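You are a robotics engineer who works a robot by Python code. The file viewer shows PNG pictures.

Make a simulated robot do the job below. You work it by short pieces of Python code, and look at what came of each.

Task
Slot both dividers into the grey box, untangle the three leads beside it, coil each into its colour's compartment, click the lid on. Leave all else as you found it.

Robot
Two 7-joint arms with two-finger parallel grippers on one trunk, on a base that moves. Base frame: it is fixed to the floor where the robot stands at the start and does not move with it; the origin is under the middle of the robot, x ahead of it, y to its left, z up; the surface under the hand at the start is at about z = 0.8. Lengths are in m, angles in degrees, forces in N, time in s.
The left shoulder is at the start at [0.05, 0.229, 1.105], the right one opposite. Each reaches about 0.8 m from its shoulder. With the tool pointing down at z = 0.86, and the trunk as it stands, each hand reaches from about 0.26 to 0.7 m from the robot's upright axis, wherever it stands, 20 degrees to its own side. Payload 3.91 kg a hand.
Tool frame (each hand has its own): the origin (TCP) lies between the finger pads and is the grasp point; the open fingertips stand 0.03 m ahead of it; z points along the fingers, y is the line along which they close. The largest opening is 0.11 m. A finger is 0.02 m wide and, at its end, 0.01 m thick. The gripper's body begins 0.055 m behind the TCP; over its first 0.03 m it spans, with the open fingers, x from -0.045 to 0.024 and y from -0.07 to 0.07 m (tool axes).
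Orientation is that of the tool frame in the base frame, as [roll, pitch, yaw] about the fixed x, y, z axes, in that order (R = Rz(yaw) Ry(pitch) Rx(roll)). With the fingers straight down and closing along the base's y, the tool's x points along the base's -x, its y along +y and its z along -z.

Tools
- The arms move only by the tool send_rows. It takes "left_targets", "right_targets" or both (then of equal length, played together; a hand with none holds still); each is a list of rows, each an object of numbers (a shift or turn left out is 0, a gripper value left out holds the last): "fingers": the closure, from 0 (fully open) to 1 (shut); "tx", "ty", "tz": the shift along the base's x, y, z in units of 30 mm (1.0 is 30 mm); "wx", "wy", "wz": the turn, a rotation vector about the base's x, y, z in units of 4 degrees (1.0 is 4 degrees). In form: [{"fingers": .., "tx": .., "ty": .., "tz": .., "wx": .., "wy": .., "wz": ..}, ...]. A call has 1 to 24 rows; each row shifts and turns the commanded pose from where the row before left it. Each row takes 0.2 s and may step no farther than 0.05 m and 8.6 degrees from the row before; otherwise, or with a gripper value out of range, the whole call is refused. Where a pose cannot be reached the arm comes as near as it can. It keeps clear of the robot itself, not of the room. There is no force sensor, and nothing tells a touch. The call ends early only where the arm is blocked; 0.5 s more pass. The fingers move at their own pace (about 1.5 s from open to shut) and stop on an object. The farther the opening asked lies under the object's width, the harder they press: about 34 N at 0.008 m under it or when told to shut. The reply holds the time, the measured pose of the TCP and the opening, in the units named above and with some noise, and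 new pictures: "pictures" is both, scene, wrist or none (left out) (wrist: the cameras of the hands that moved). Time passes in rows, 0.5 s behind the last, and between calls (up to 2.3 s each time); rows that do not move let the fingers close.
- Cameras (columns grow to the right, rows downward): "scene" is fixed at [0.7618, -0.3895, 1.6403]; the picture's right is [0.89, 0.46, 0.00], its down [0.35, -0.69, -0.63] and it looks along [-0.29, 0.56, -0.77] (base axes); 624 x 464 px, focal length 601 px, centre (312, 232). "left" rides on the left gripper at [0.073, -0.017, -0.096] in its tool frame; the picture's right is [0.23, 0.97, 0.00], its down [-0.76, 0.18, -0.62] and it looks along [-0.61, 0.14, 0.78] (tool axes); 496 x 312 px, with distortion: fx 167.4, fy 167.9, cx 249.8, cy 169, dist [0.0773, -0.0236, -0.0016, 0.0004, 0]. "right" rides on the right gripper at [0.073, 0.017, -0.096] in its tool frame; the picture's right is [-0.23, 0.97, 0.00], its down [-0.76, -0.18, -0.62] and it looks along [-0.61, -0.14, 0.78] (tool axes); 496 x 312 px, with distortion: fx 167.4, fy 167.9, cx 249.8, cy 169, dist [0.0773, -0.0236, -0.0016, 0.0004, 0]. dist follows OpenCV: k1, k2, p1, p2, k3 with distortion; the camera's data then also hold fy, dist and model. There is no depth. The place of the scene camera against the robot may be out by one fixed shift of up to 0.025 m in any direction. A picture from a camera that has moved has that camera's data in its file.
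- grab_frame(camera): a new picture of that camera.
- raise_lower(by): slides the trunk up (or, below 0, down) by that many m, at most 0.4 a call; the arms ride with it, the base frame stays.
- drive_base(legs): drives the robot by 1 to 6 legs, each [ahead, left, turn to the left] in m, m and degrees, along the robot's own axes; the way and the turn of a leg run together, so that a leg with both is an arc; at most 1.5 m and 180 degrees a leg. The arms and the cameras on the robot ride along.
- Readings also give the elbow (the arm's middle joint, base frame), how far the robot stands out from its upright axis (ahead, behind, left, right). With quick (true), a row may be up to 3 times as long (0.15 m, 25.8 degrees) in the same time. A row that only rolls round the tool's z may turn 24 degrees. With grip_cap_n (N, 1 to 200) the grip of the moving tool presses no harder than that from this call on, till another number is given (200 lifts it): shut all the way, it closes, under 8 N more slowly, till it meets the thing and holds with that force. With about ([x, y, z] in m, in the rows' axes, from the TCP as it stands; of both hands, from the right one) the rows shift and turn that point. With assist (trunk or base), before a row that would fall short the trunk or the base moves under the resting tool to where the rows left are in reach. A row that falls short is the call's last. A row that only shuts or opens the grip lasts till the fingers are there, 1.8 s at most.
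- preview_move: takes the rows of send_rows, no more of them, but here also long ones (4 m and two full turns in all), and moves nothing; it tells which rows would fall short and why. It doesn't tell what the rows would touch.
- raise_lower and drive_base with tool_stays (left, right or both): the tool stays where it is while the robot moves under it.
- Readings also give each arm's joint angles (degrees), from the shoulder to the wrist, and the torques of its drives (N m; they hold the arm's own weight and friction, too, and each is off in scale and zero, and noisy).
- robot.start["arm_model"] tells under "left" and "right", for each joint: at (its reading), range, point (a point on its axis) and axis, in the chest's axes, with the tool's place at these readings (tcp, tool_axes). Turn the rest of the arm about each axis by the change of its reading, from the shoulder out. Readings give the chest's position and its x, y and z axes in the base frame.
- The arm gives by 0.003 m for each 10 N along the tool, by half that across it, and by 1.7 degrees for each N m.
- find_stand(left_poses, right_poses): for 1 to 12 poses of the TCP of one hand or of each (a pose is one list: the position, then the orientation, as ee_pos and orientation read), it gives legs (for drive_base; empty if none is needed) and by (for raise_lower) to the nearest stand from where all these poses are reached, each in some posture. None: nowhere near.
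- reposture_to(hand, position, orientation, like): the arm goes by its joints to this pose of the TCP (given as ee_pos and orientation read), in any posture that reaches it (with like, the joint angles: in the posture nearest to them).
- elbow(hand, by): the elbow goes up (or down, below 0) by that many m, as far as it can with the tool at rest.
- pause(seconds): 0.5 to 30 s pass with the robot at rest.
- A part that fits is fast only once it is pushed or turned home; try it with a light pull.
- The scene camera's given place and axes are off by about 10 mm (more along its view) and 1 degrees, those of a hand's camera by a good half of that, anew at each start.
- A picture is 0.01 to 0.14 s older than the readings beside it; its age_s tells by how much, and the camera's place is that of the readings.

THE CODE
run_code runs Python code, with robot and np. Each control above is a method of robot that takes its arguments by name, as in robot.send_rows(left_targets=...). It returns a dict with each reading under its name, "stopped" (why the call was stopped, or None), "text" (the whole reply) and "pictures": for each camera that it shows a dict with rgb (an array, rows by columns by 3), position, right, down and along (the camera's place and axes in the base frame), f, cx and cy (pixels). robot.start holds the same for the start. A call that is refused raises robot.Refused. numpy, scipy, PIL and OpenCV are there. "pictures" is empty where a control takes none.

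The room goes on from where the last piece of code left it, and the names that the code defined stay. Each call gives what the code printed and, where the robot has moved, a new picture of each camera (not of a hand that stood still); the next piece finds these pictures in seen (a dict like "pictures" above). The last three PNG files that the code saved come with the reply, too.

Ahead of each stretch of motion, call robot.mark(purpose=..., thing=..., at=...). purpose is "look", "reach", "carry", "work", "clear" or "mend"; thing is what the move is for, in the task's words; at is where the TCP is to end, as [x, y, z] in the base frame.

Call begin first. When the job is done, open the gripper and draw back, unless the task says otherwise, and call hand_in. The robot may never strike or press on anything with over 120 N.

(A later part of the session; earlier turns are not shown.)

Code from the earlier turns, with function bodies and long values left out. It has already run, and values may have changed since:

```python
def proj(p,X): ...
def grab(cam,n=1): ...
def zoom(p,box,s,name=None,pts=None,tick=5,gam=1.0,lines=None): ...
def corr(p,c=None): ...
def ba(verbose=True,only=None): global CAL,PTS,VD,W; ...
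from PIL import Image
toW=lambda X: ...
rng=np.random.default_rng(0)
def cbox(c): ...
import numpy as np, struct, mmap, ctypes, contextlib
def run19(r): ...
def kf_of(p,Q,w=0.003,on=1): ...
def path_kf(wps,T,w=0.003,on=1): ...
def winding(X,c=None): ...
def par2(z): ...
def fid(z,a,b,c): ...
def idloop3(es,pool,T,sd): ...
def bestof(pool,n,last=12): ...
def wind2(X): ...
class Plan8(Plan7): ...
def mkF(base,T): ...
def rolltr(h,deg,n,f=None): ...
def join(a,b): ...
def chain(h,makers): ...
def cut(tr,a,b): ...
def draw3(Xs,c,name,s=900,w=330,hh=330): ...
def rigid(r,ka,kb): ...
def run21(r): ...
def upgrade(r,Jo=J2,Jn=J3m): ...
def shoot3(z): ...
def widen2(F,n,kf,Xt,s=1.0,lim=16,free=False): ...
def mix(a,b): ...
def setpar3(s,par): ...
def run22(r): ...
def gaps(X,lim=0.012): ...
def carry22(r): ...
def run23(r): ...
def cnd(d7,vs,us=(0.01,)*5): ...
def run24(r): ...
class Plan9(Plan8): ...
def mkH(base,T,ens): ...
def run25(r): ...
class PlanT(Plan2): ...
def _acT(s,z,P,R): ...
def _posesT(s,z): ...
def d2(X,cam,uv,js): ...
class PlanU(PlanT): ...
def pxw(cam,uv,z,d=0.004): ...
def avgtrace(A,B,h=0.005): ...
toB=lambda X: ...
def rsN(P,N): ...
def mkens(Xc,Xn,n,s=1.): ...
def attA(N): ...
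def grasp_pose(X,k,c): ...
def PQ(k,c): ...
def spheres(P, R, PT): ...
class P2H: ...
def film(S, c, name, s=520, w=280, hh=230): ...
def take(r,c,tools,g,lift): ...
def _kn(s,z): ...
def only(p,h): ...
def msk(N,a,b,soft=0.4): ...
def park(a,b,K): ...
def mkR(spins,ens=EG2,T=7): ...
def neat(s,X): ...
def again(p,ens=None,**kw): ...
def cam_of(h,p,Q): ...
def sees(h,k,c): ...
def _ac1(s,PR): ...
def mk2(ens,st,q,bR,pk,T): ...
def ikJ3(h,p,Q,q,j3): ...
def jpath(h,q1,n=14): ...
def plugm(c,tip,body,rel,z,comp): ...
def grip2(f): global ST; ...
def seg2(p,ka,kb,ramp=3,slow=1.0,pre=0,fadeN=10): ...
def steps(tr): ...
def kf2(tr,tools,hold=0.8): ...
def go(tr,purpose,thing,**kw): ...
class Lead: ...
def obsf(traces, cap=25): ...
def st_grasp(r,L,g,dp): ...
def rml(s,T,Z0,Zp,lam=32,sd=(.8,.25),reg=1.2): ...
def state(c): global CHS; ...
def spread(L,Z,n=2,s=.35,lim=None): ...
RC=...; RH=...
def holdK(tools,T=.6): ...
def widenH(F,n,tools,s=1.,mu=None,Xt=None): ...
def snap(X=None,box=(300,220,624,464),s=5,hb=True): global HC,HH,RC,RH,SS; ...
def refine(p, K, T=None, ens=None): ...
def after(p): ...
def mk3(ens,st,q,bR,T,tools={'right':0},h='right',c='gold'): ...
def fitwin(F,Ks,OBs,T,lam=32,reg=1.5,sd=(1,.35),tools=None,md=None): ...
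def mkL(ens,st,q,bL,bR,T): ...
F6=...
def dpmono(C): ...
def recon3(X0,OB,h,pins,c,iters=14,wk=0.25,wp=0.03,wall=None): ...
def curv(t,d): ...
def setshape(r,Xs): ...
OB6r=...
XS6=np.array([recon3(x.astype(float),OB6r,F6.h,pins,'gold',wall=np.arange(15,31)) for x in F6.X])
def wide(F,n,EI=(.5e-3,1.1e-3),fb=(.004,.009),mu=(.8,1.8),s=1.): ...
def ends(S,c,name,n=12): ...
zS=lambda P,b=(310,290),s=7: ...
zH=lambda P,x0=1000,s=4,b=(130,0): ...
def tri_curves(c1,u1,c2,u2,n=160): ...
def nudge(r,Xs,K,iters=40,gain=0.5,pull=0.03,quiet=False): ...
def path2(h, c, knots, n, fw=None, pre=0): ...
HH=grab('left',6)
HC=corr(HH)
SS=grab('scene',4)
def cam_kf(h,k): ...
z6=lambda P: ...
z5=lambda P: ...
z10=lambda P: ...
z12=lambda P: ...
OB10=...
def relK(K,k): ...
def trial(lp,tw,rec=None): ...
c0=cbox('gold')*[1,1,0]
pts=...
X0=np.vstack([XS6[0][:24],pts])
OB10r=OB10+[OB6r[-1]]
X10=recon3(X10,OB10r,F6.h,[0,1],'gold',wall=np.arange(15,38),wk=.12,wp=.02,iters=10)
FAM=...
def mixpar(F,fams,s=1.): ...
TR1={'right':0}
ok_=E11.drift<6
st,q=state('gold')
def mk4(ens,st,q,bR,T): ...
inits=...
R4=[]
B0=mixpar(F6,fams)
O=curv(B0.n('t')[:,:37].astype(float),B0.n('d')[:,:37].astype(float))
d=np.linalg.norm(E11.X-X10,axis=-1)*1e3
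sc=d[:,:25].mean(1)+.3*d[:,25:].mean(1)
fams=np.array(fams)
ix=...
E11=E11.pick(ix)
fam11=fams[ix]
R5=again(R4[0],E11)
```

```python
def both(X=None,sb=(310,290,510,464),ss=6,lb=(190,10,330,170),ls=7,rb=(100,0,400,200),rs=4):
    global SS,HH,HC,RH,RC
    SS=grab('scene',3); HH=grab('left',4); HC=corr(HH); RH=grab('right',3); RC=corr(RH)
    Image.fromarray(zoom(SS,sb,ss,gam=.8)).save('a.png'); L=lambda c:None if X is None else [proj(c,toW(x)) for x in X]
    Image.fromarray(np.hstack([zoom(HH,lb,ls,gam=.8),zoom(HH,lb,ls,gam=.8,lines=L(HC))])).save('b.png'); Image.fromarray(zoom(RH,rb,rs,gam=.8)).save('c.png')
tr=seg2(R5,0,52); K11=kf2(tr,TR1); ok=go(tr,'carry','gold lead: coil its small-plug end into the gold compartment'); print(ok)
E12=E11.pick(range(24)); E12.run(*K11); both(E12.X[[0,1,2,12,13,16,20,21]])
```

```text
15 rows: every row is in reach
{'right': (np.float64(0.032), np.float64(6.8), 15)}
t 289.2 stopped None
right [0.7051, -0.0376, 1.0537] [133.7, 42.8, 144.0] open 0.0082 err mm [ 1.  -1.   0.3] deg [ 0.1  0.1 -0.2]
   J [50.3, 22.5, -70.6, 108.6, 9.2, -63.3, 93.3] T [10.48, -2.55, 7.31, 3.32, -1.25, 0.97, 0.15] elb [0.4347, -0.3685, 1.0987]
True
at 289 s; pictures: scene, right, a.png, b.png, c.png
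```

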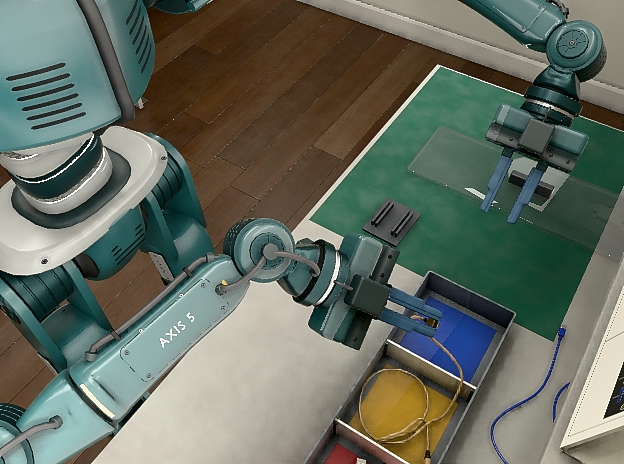

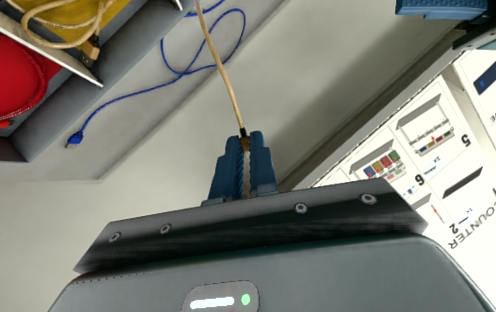

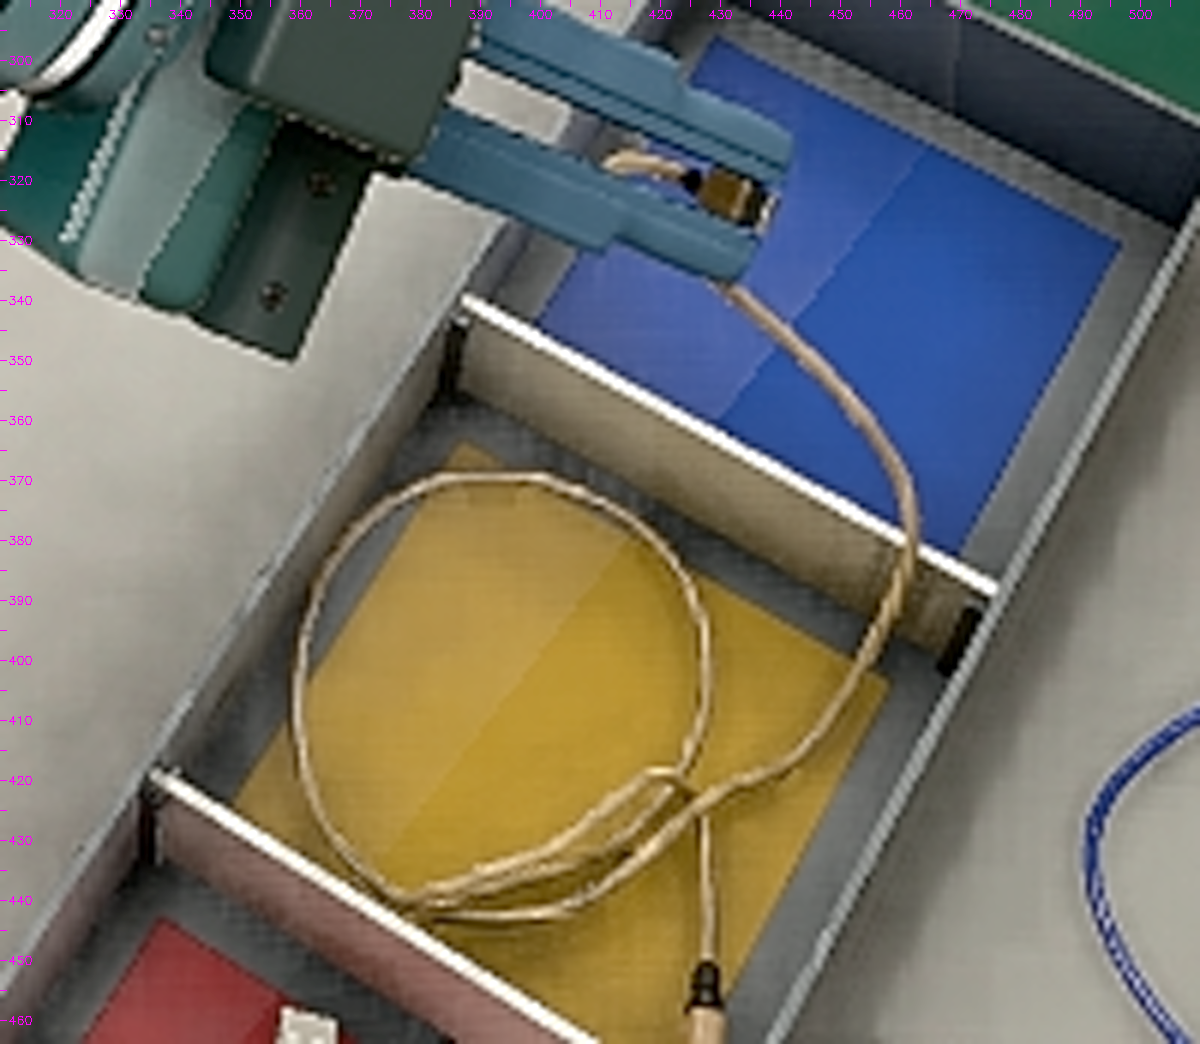

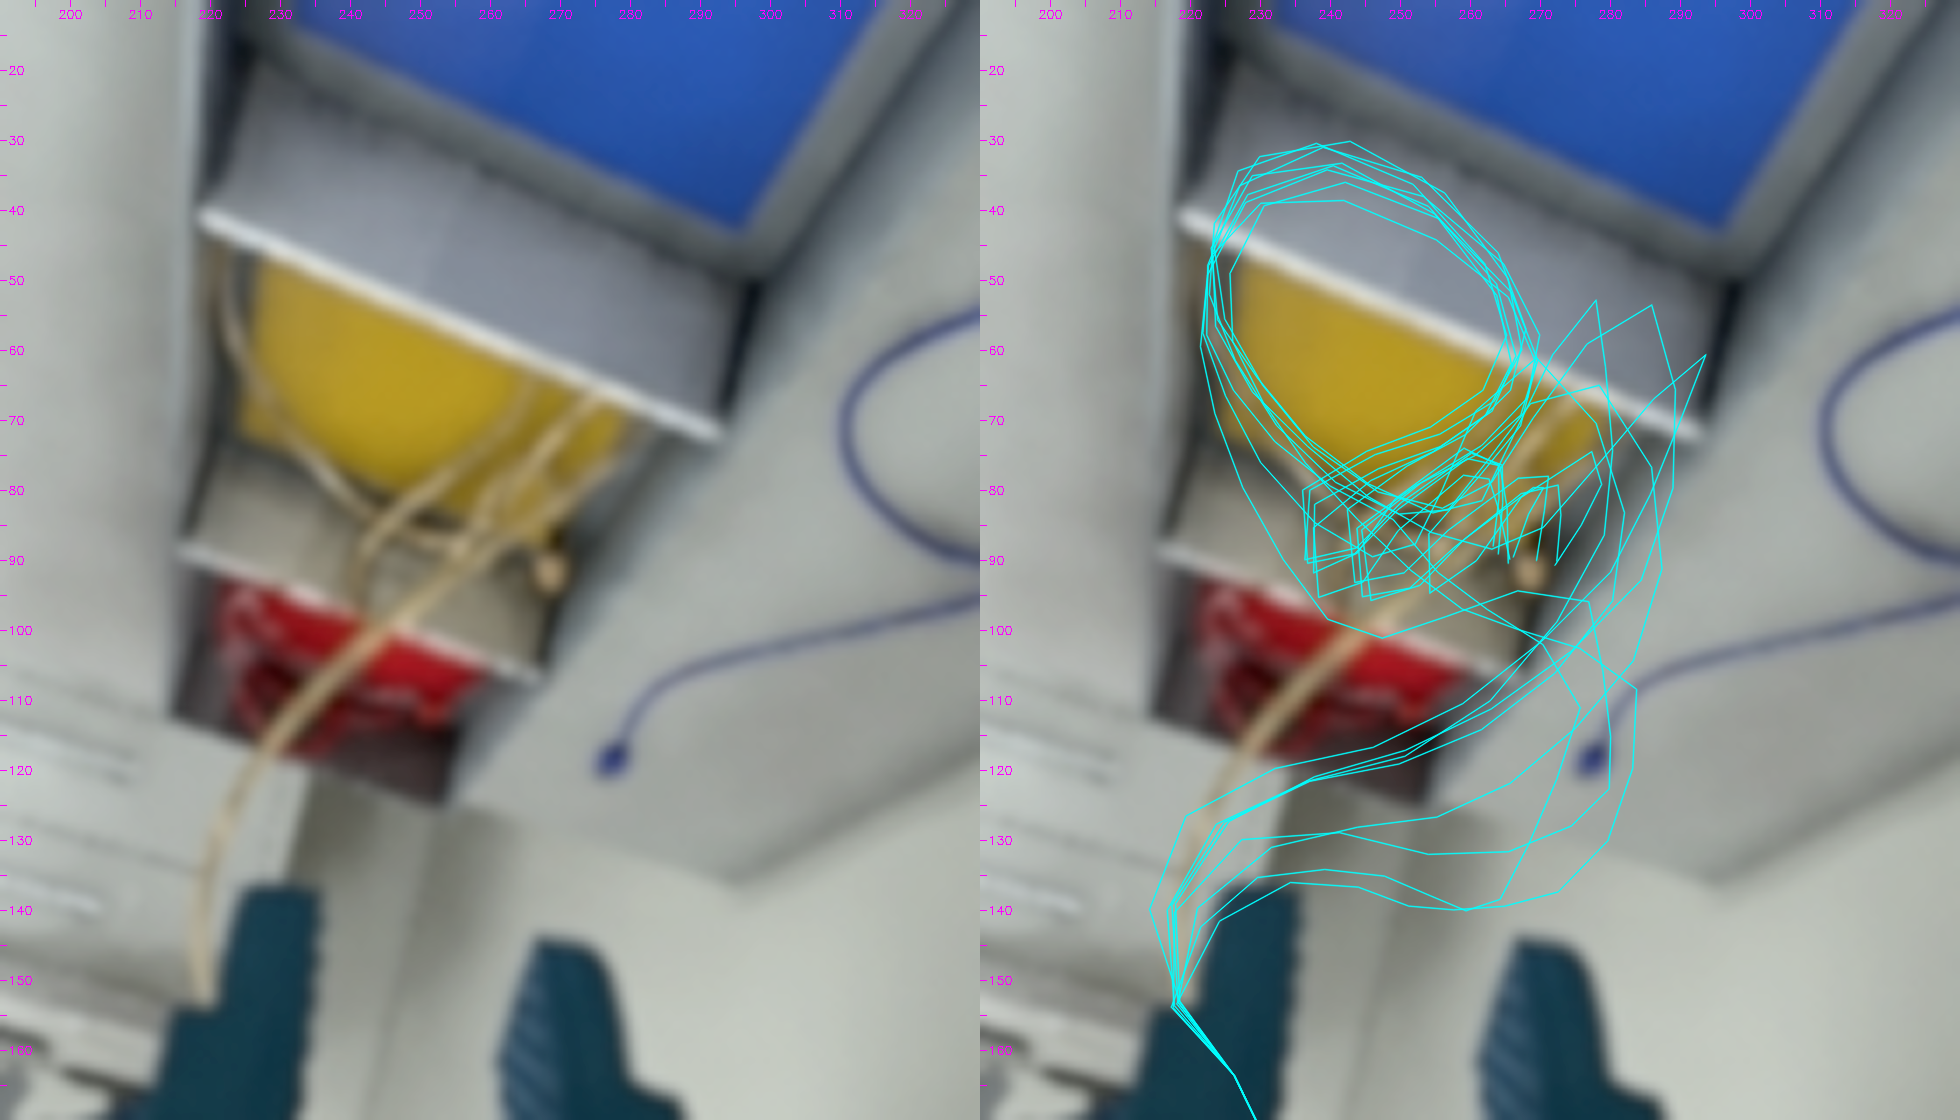

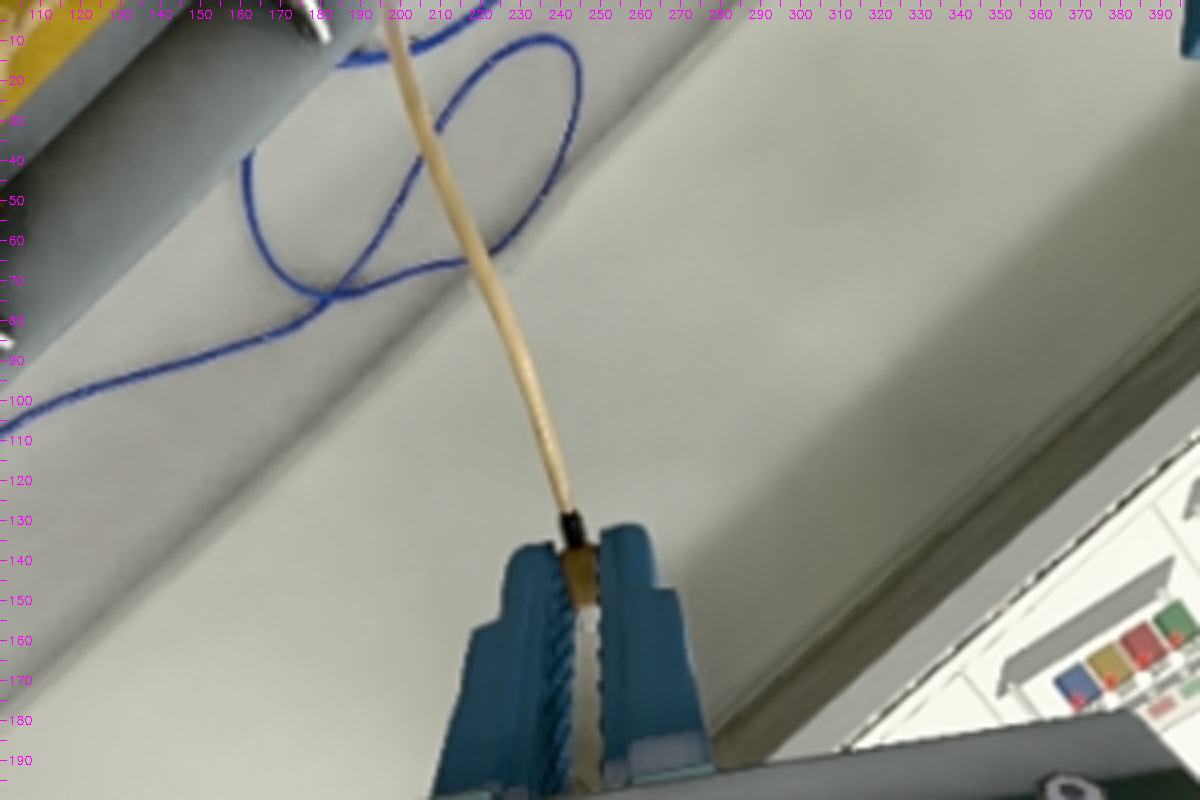

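```python
z7=lambda P:zH(P,0,7,(190,10)); z4=lambda P:zH(P,0,4,(100,0))
OB11=[(W['S'],z6([(640,162),(730,290),(790,340),(860,420),(903,485),(910,550),(890,620),(850,700),(800,760),(720,792),(650,855),(570,905),(490,917)]),(1,19),1),
      (W['S'],z6([(380,890),(330,840),(300,740),(303,660),(330,570),(400,495),(480,478),(580,492),(660,545),(700,625),(705,700),(690,760),(660,800),(600,850),(500,880),(420,905)]),(16,31),1),
      (W['S'],z6([(420,895),(520,855),(590,820),(650,775),(690,790),(706,840),(708,950),(706,1030)]),(29,37),1),
      (HC,z7([(203,995),(203,920),(222,820),(270,740),(350,655),(430,590),(510,535),(590,480),(630,440),(590,400),(550,440),(500,500),(460,545),(400,535),(330,490),(270,415),(225,310),(218,250)]),(1,23),1),
      (HC,z7([(525,390),(490,450),(420,495),(370,540),(355,590)]),(24,32),1),(RC,z4([(568,510),(540,430),(510,330),(475,245),(430,150),(392,20)]),(0,8),.7)]
sc=obsf(OB11)(E12.X); print([(f,round(s,1)) for f,s in zip(fam11,sc)])
X0=E12.X[sc.argmin()].astype(float); X0[22:]=X10[22:]
X11=recon3(X0,OB11,F6.h,[0,1],'gold',wall=np.arange(12,38),wk=.1,wp=.01,iters=20); X11=recon3(X11,OB11,F6.h,[0,1],'gold',wall=np.arange(12,38),wk=.12,wp=.02,iters=8)
print(obsf(OB11)(X11[None]),np.c_[np.arange(38),X11-c0].round(3))
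Image.fromarray(np.hstack([zoom(SS,(340,300,490,464),6,gam=.8,lines=[proj(W['S'],toW(X11))]),zoom(HH,(190,10,330,174),6,gam=.8,lines=[proj(HC,toW(X11))])])).save('a.png')
```

```text
[(np.str_('yield'), np.float32(6.1)), (np.str_('yield'), np.float32(7.4)), (np.str_('yield'), np.float32(8.1)), (np.str_('yield'), np.float32(6.6)), (np.str_('yield'), np.float32(6.2)), (np.str_('yield'), np.float32(6.6)), (np.str_('yield'), np.float32(5.0)), (np.str_('yield'), np.float32(6.9)), (np.str_('yield'), np.float32(5.9)), (np.str_('yield'), np.float32(5.2)), (np.str_('yield'), np.float32(5.4)), (np.str_('yield'), np.float32(5.4)), (np.str_('limp'), np.float32(9.3)), (np.str_('limp'), np.float32(9.6)), (np.str_('limp'), np.float32(9.8)), (np.str_('limp'), np.float32(9.8)), (np.str_('red'), np.float32(6.6)), (np.str_('red'), np.float32(7.3)), (np.str_('red'), np.float32(7.9)), (np.str_('red'), np.float32(5.7)), (np.str_('stiff'), np.float32(6.0)), (np.str_('stiff'), np.float32(6.5)), (np.str_('stiff'), np.float32(9.4)), (np.str_('stiff'), np.float32(6.0))]
[1.851] [[ 0.     0.01   0.008  1.047]
 [ 1.    -0.006  0.017  1.03 ]
 [ 2.    -0.025  0.024  1.014]
 [ 3.    -0.032  0.033  0.991]
 [ 4.    -0.032  0.047  0.97 ]
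 [ 5.    -0.023  0.061  0.951]
 [ 6.    -0.01   0.06   0.929]
 [ 7.     0.004  0.067  0.908]
 [ 8.     0.02   0.07   0.889]
 [ 9.     0.037  0.072  0.87 ]
 [10.     0.047  0.074  0.846]
 [11.     0.051  0.07   0.821]
 [12.     0.052  0.051  0.804]
 [13.     0.046  0.026  0.804]
 [14.     0.035  0.006  0.816]
 [15.     0.029 -0.017  0.826]
 [16.     0.02  -0.041  0.826]
 [17.    -0.001 -0.053  0.82 ]
 [18.    -0.026 -0.054  0.813]
 [19.    -0.046 -0.039  0.811]
 [20.    -0.06  -0.017  0.813]
 [21.    -0.067  0.007  0.814]
 [22.    -0.064  0.033  0.811]
 [23.    -0.044  0.049  0.811]
 [24.    -0.02   0.057  0.813]
 [25.     0.005  0.05   0.813]
 [26.     0.021  0.03   0.809]
 [27.     0.025  0.005  0.806]
 [28.     0.018 -0.019  0.808]
 [29.     0.003 -0.039  0.813]
 [30.    -0.009 -0.059  0.823]
 [31.    -0.004 -0.059  0.848]
 [32.     0.012 -0.044  0.861]
 [33.     0.023 -0.021  0.861]
 [34.     0.037 -0.014  0.841]
 [35.     0.048 -0.026  0.821]
 [36.     0.058 -0.043  0.805]
 [37.     0.067 -0.067  0.804]]
at 289 s; pictures: a.png
```

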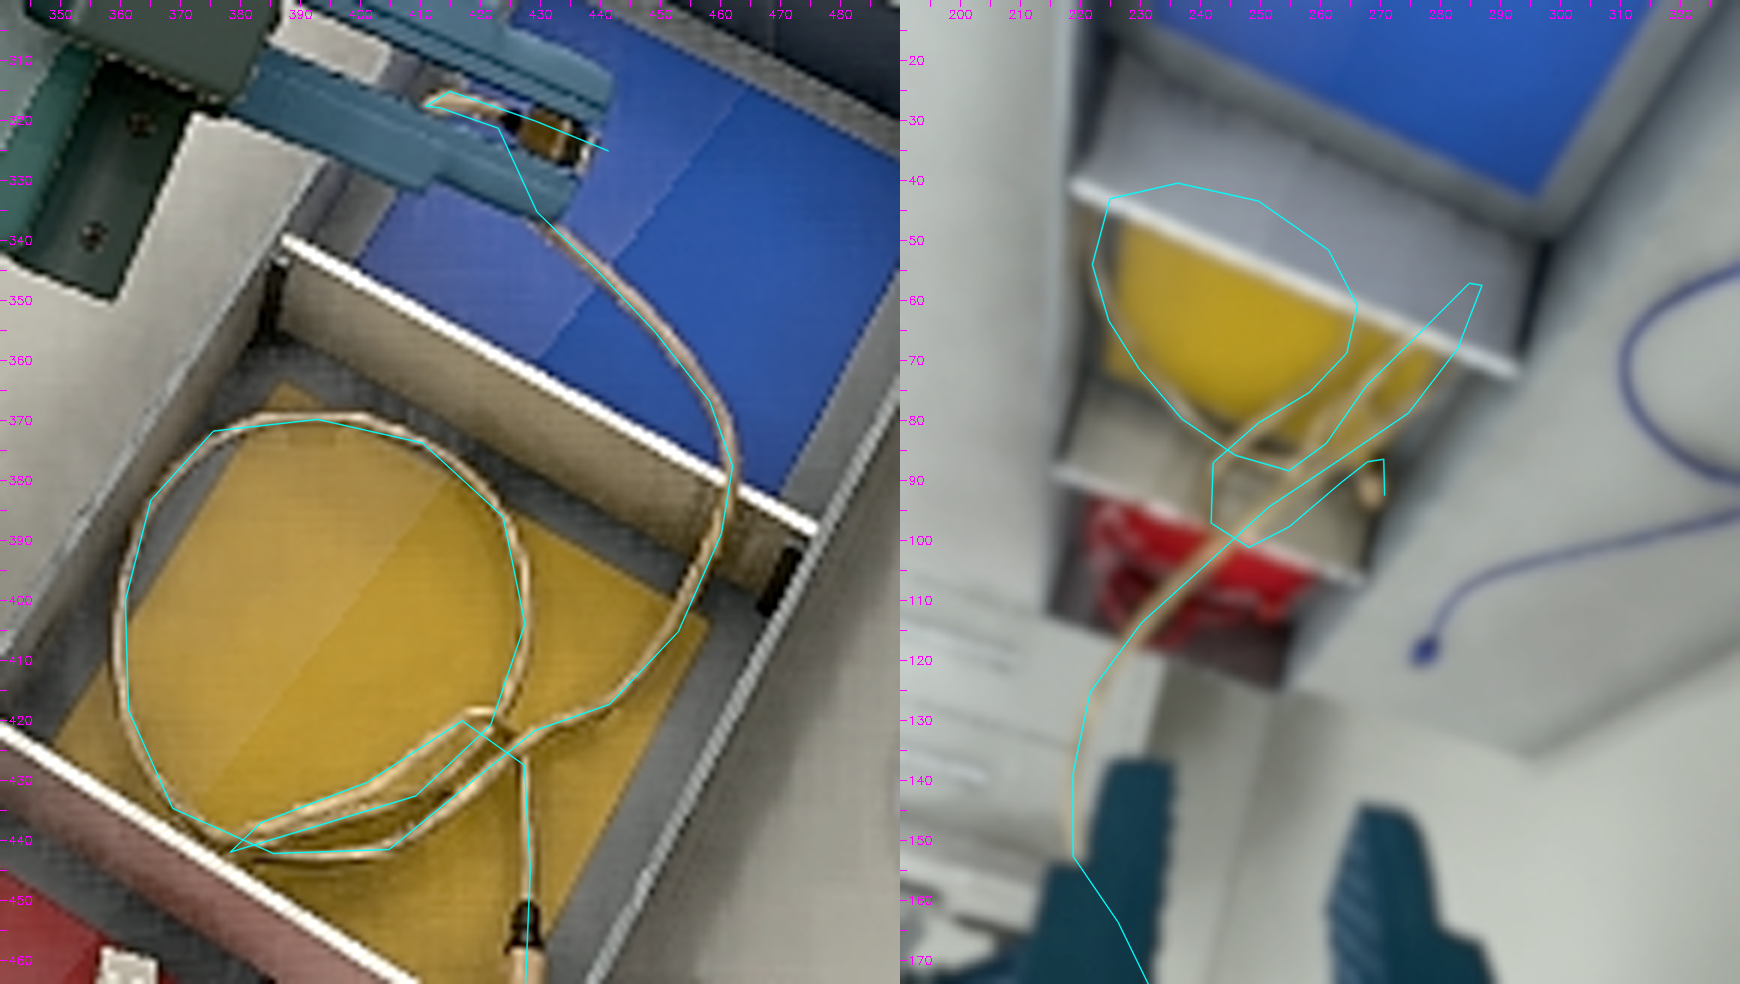

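```python
Image.fromarray(np.hstack([zoom(RH,(0,0,130,100),7,gam=.8),zoom(RH,(0,0,130,100),7,gam=.8,lines=[proj(RC,toW(X11))])])).save('a.png')
Image.fromarray(zoom(SS,(360,385,470,464),14,gam=.8)).save('b.png')
```

```text
at 289 s; pictures: a.png, b.png
```

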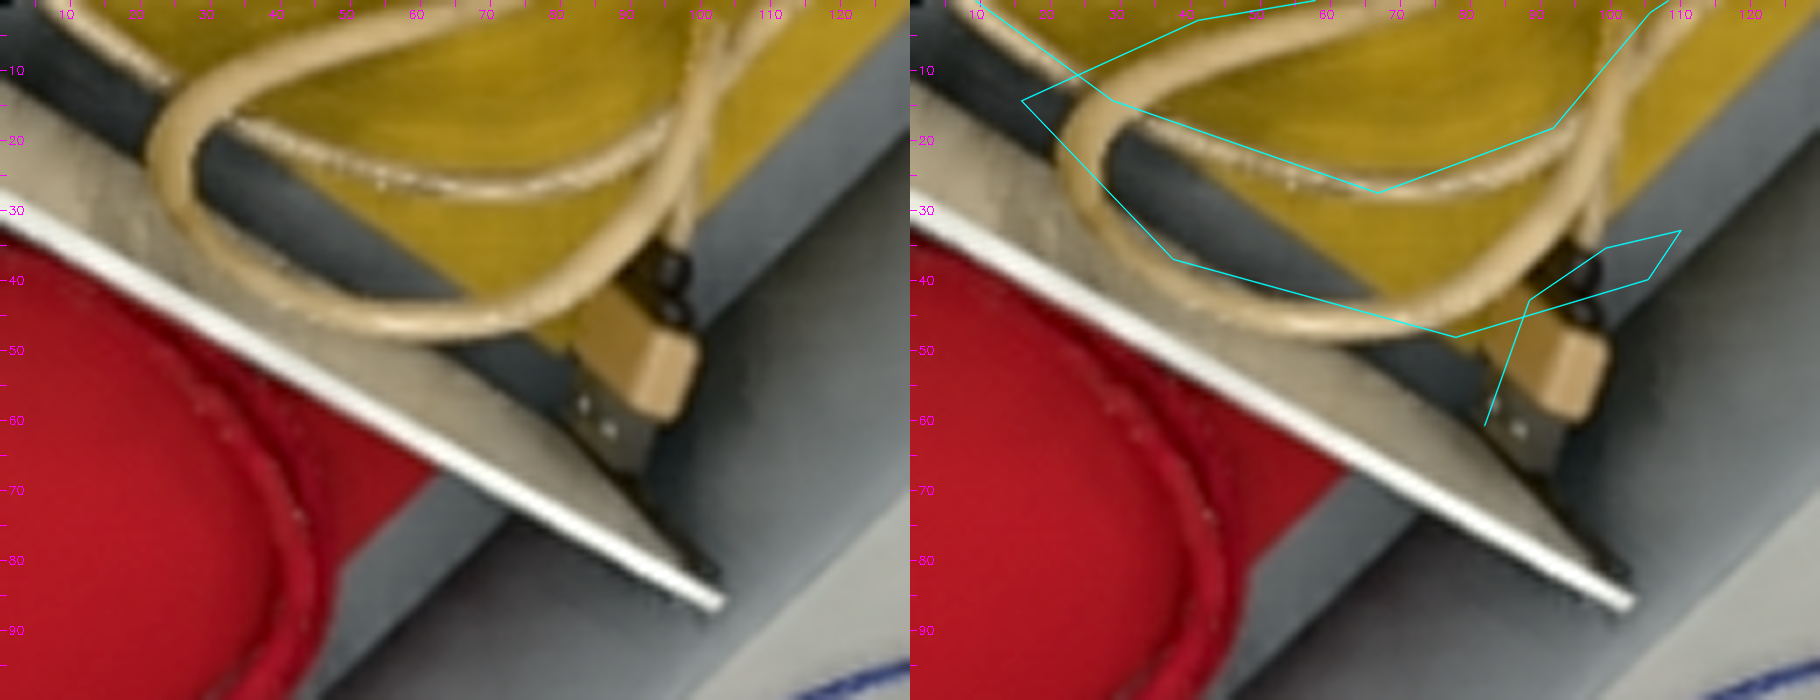

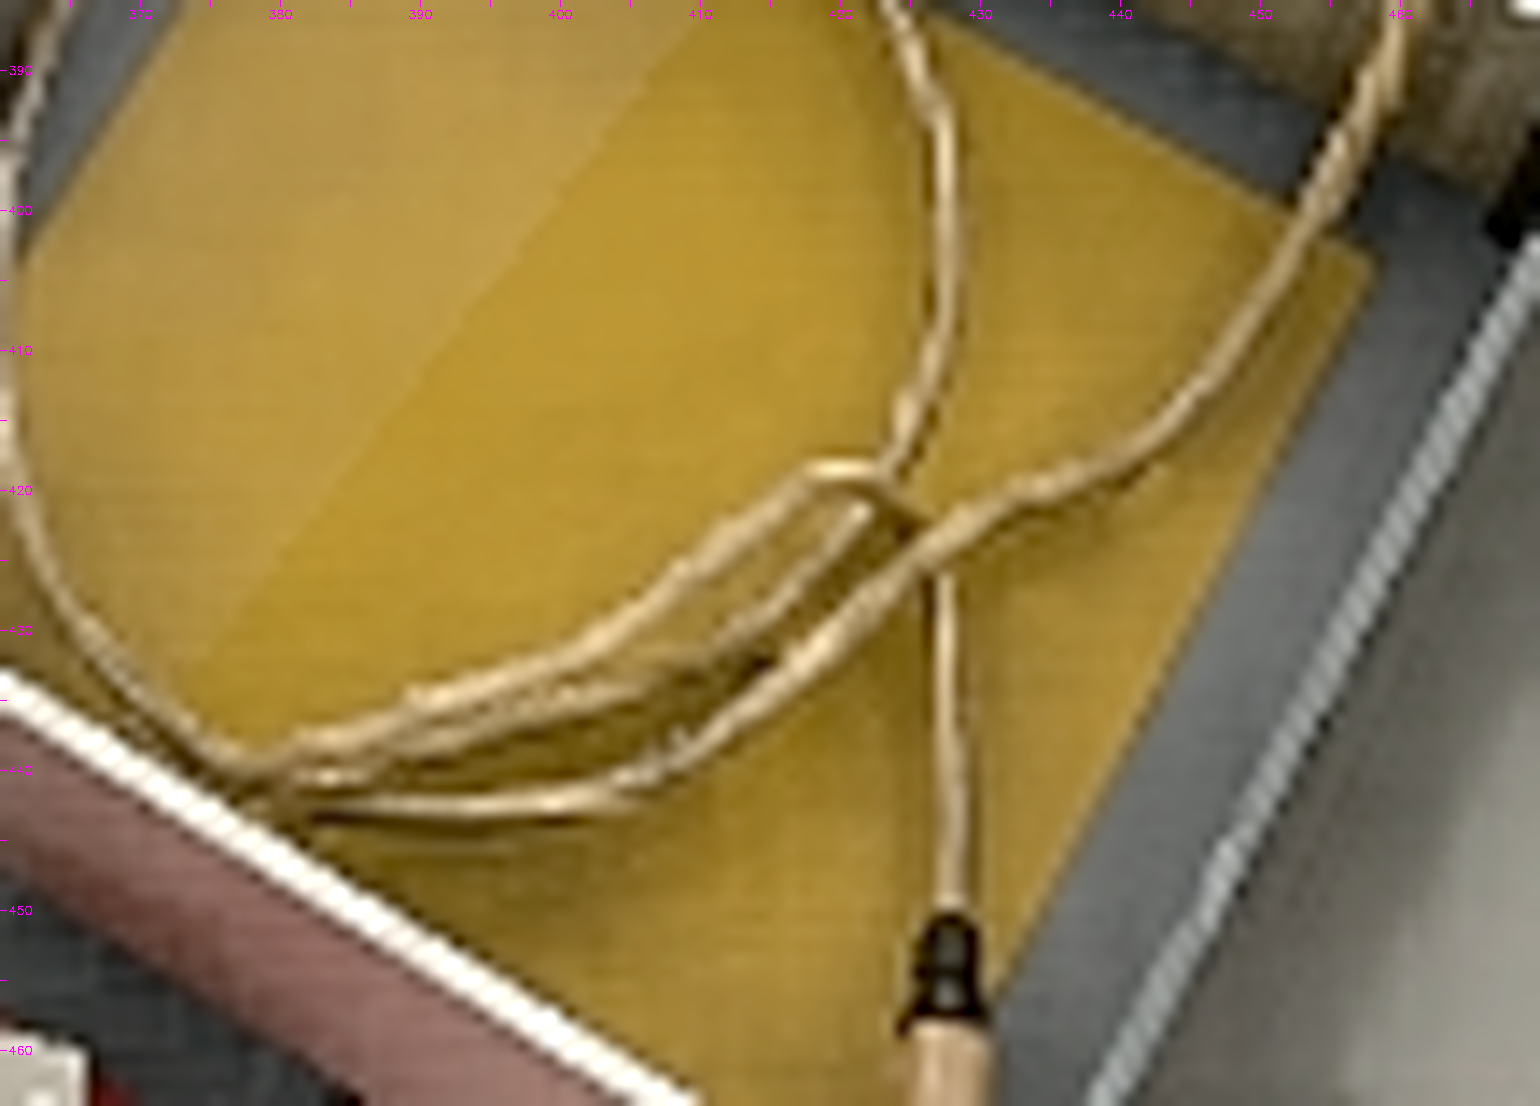

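```python
zr=lambda P:zH(P,0,7,(0,0))
OB11b=OB11+[(RC,zr([(470,15),(300,60),(190,115),(172,180),(240,265),(350,315),(480,320),(590,270),(670,180),(705,90),(720,20)]),(27,34),.8),(RC,zr([(60,15),(160,80),(260,130),(380,175),(500,190),(620,155),(700,95),(770,20)]),(13,21),.8),(RC,zr([(685,180),(680,260),(640,360),(610,440)]),(33,37),.8)]
X0=X11.copy(); X0[31:]=np.array([[-0.003,-0.056,.84],[0.012,-0.035,.842],[0.022,-0.012,.828],[0.036,0.002,.81],[0.05,-0.018,.808],[0.057,-0.042,.81],[0.062,-0.064,.81]])+c0; X0[13:16,2]=[.812,.82,.822]; X0[9:12,1]-=.008
X11=recon3(X0,OB11b,F6.h,[0,1],'gold',wall=np.arange(10,38),wk=.1,wp=.03,iters=14)
print(obsf(OB11b)(X11[None]),np.c_[np.arange(38),X11-c0].round(3)[[*range(5,19),*range(29,38)]])
def reens(src,Xs,tools,fams,keep,wn=None,tw=.02,own=None):
    B=mixpar(src,fams); 
    if own is not None:
        setshape(B,Xs); O=curv(B.n('t')[:,:B.N].astype(float),B.n('d')[:,:B.N].astype(float)); B.n('O0')[:,own]=O[:,own]; B.n('Oi')[:,own]=O[:,own]
    Eq=nudge(B,Xs,tools,iters=30,gain=.4,quiet=True); d=np.linalg.norm(Eq.X-Xs,axis=-1)*1e3; wn=np.ones(B.N+1) if wn is None else wn; sc=d@wn/wn.sum(); fams=np.array(fams)
    ix=np.concatenate([np.nonzero(fams==f)[0][np.argsort(sc[fams==f])[:k]] for f,k in keep.items()]); print(sc[ix].round(1)); return Eq.pick(ix),fams[ix]
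wn=np.r_[np.ones(25),np.full(13,.3)]
src=E12.pick([6,9,10,11,8,19,0])
E13,fam13=reens(src,X11,TR1,['yield','yield','red','stiff','yield']*16,{'yield':14,'red':5,'stiff':5},wn,own=np.arange(26,36))
st,q=state('gold'); print(st['right'])
inits=[[[-0.057,0.15,0.965,21,35,43],[-0.14,0.032,0.937,15,20,13],[-0.05,-0.03,0.885,25,20,6],[0.015,-0.028,0.85,34,20,2]],
       [[-0.08,0.08,1.0,10,40,30],[-0.14,0.0,0.94,10,25,15],[-0.07,-0.05,0.89,5,15,10],[-0.015,-0.02,0.85,10,12,8]]]
R6=[]
for b in inits:
    p=mk4(E13,st,q,b,5); p.scale=np.array([.02,.02,.015,15,8,8]); p.opt(70,lam=48,sub=3,sd=(1.1,.4)); R6.append(p)
pb=min(R6,key=lambda p:p.f); film(pb.S[:,0,[0,1,14,20]],'gold','a.png'); ends(pb.S[-1,0],'gold','b.png',24)
```

```text
[1.896] [[ 5.    -0.023  0.062  0.951]
 [ 6.    -0.01   0.06   0.929]
 [ 7.     0.003  0.066  0.909]
 [ 8.     0.019  0.073  0.89 ]
 [ 9.     0.036  0.071  0.871]
 [10.     0.048  0.067  0.849]
 [11.     0.051  0.067  0.823]
 [12.     0.052  0.05   0.804]
 [13.     0.046  0.026  0.804]
 [14.     0.035  0.006  0.817]
 [15.     0.029 -0.018  0.824]
 [16.     0.02  -0.042  0.826]
 [17.    -0.002 -0.054  0.82 ]
 [18.    -0.027 -0.054  0.813]
 [29.     0.004 -0.039  0.815]
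 [30.    -0.008 -0.058  0.828]
 [31.    -0.002 -0.059  0.853]
 [32.     0.014 -0.038  0.854]
 [33.     0.021 -0.016  0.844]
 [34.     0.03  -0.001  0.825]
 [35.     0.045 -0.019  0.815]
 [36.     0.057 -0.041  0.812]
 [37.     0.067 -0.065  0.811]]
[3.5 4.  5.2 5.2 5.4 5.7 6.9 7.4 7.9 8.2 8.3 8.5 8.6 8.7 3.6 4.  4.8 6.6 6.7 4.3 5.7 6.3 6.4 6.7]
[ -0.023   0.001   1.053 -16.695  53.093  27.165]
it 29 med 2.88 -> 1.11
f 1.23 arm 0.10 out [0 0 3 0 0 2 0 0 0 0 0 0 0 0 3 2 0 3 0 3 0 0 0 5] wind [1.4 1.3 1.2 1.4 1.3 1.5 1.4 1.4 1.4 1.5 1.5 1.3] turn [1.3 1.2 1.3 1.3 1.3 1.3 1.2 1.3 1.3 1.3 1.4 1.3]
right E 0.0001 cl 0.006 qend [ 64.  -2. -98.  50.  56. -61.  -8.]
[[ -0.023   0.001   1.053 -17.     53.     27.   ]
 [ -0.087   0.079   0.997  -1.     40.     24.   ]
 [ -0.124   0.018   0.957  23.     33.     16.   ]
 [ -0.057   0.009   0.899  43.     23.     10.   ]
 [  0.016  -0.007   0.848  67.     18.     -2.   ]]
gap 0.086
it 33 med 3.42 -> 1.60
f 1.03 arm 0.14 out [0 0 0 0 0 0 0 0 0 0 1 0 0 5 0 0 0 0 0 0 3 0 0 0] wind [1.3 1.4 1.5 1.4 1.5 1.4 1.4 1.4 1.4 1.5 1.4 1.5] turn [1.2 1.3 1.3 1.3 1.3 1.3 1.3 1.3 1.3 1.3 1.2 1.4]
right E 0.0002 cl 0.005 qend [ 65.  -5. -98.  40.  67. -55. -22.]
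[[ -0.023   0.001   1.053 -17.     53.     27.   ]
 [ -0.06    0.116   0.986  20.     40.     31.   ]
 [ -0.124  -0.008   0.951  26.     22.     32.   ]
 [ -0.036  -0.041   0.912  35.     19.      7.   ]
 [  0.033   0.005   0.849  70.     15.      5.   ]]
gap 0.047
at 289 s; pictures: a.png, b.png
```

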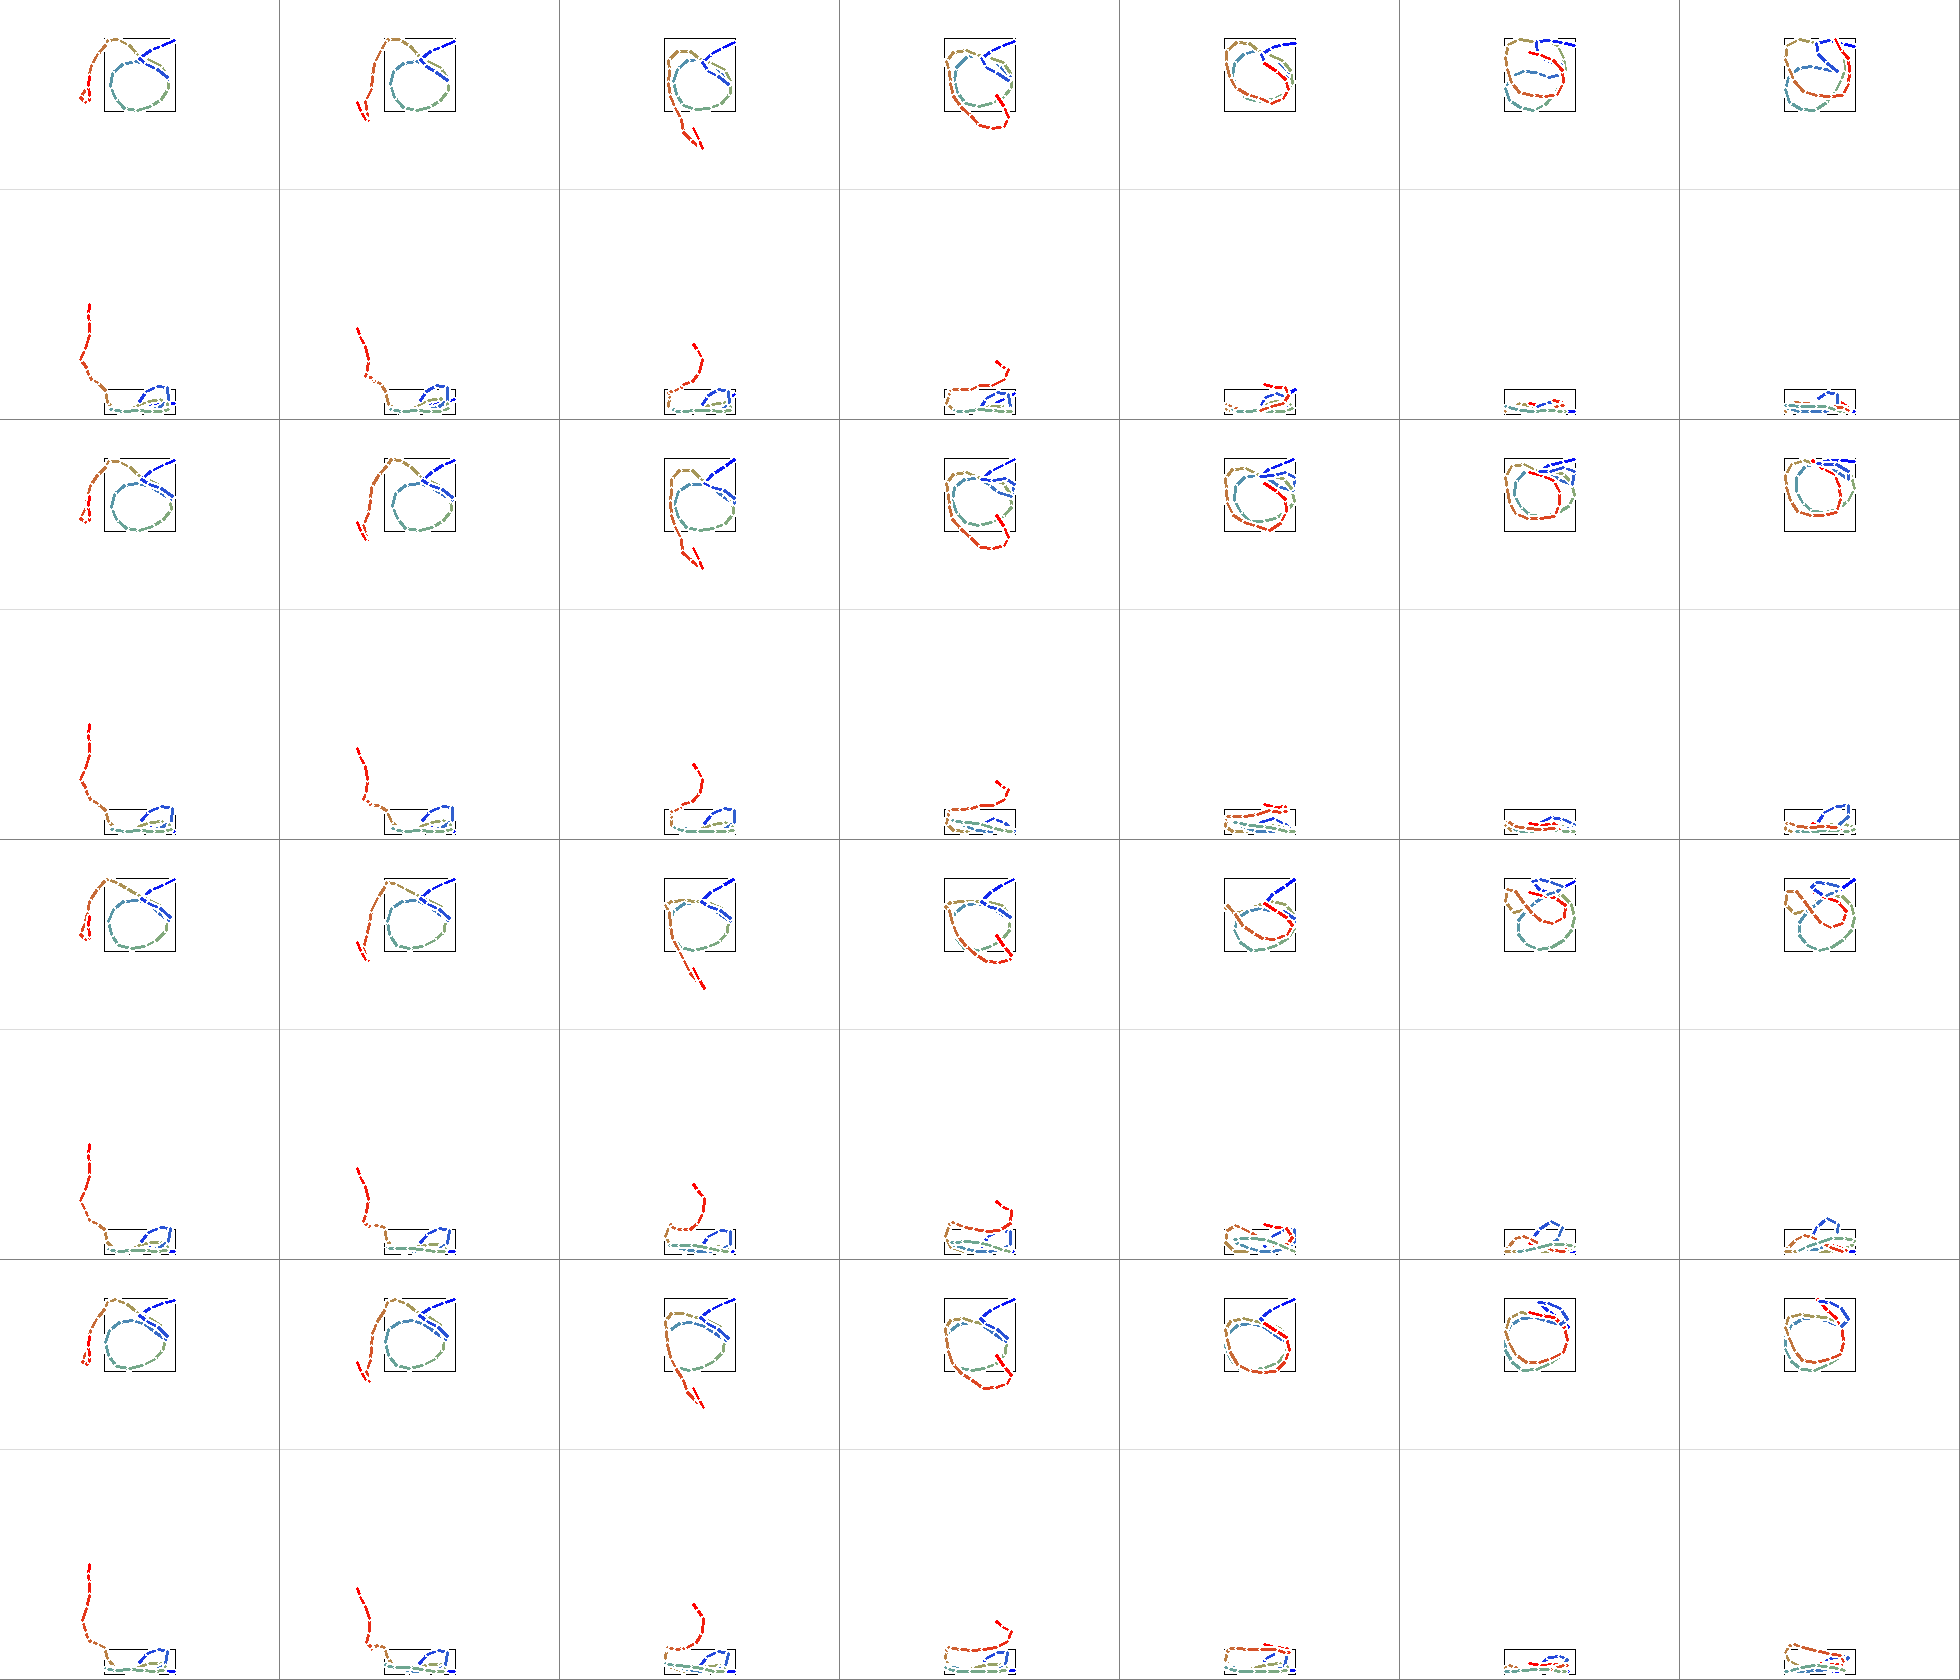

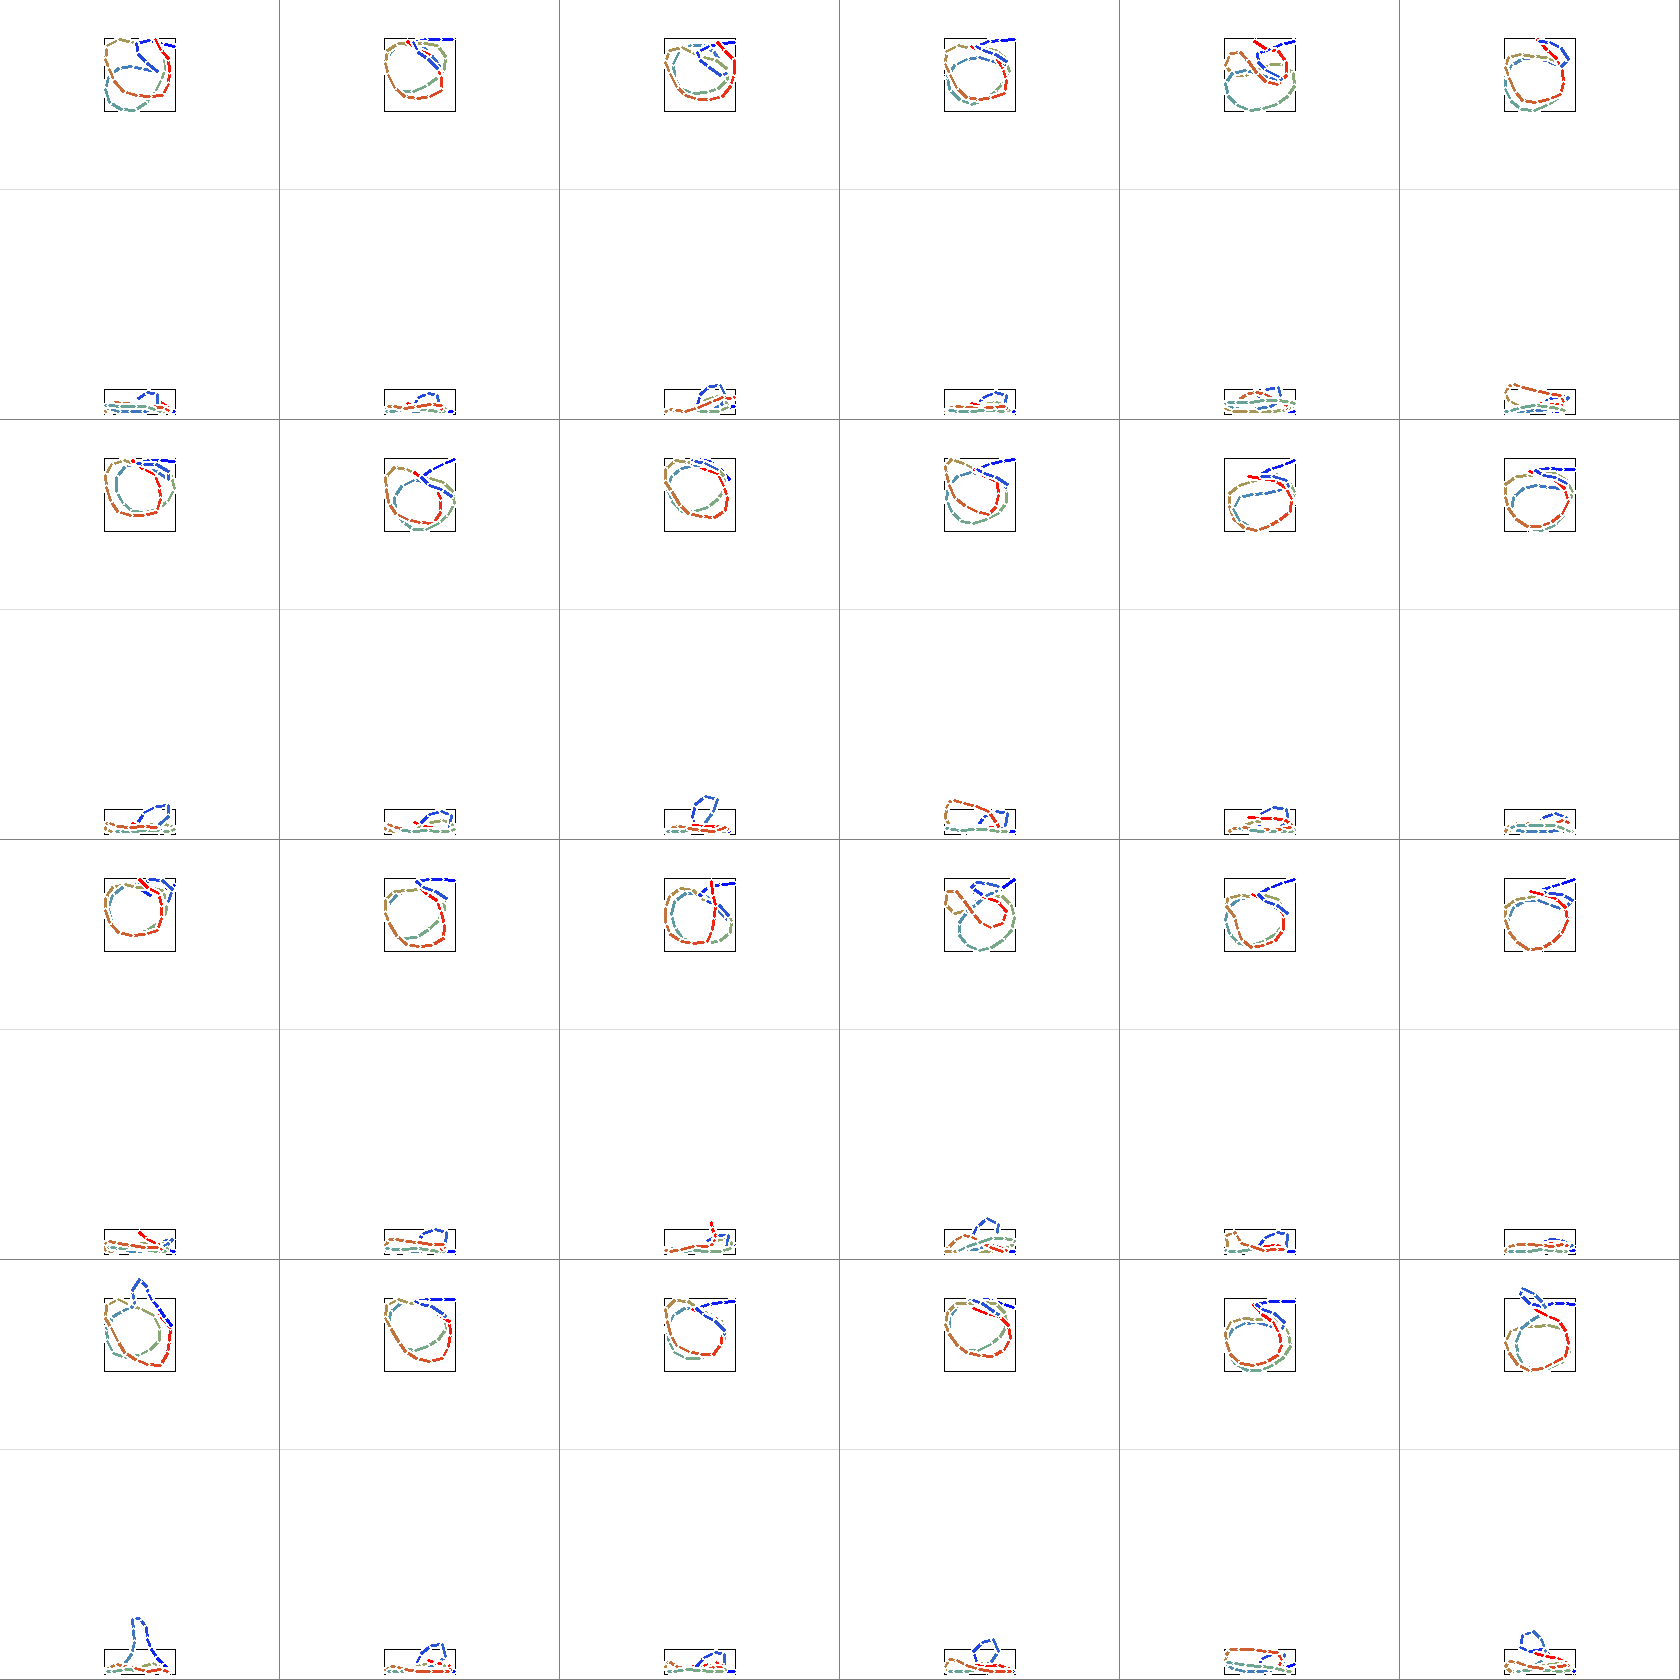

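```python
R7=pb; tr=seg2(R7,0,62); K12=kf2(tr,TR1); ok=go(tr,'carry','gold lead: coil its small-plug end into the gold compartment'); print(ok)
E14=E13.pick(range(24)); E14.run(*K12); both(E14.X[[0,1,2,14,15,20,21]],rb=(60,0,440,200),rs=4)
```

```text
17 rows: every row is in reach
{'right': (np.float64(0.032), np.float64(7.0), 17)}
t 292.8 stopped None
right [0.6356, -0.0752, 0.9336] [175.5, 26.0, -153.4] open 0.0082 err mm [-0.6 -0.8  1. ] deg [-0.1  0.1 -0.3]
   J [65.8, 28.5, -94.1, 103.2, 48.2, -59.2, 50.2] T [11.56, -0.99, 8.41, 2.75, -0.52, 0.71, 0.09] elb [0.4583, -0.4021, 1.163]
True
at 293 s; pictures: scene, right, a.png, b.png, c.png
```

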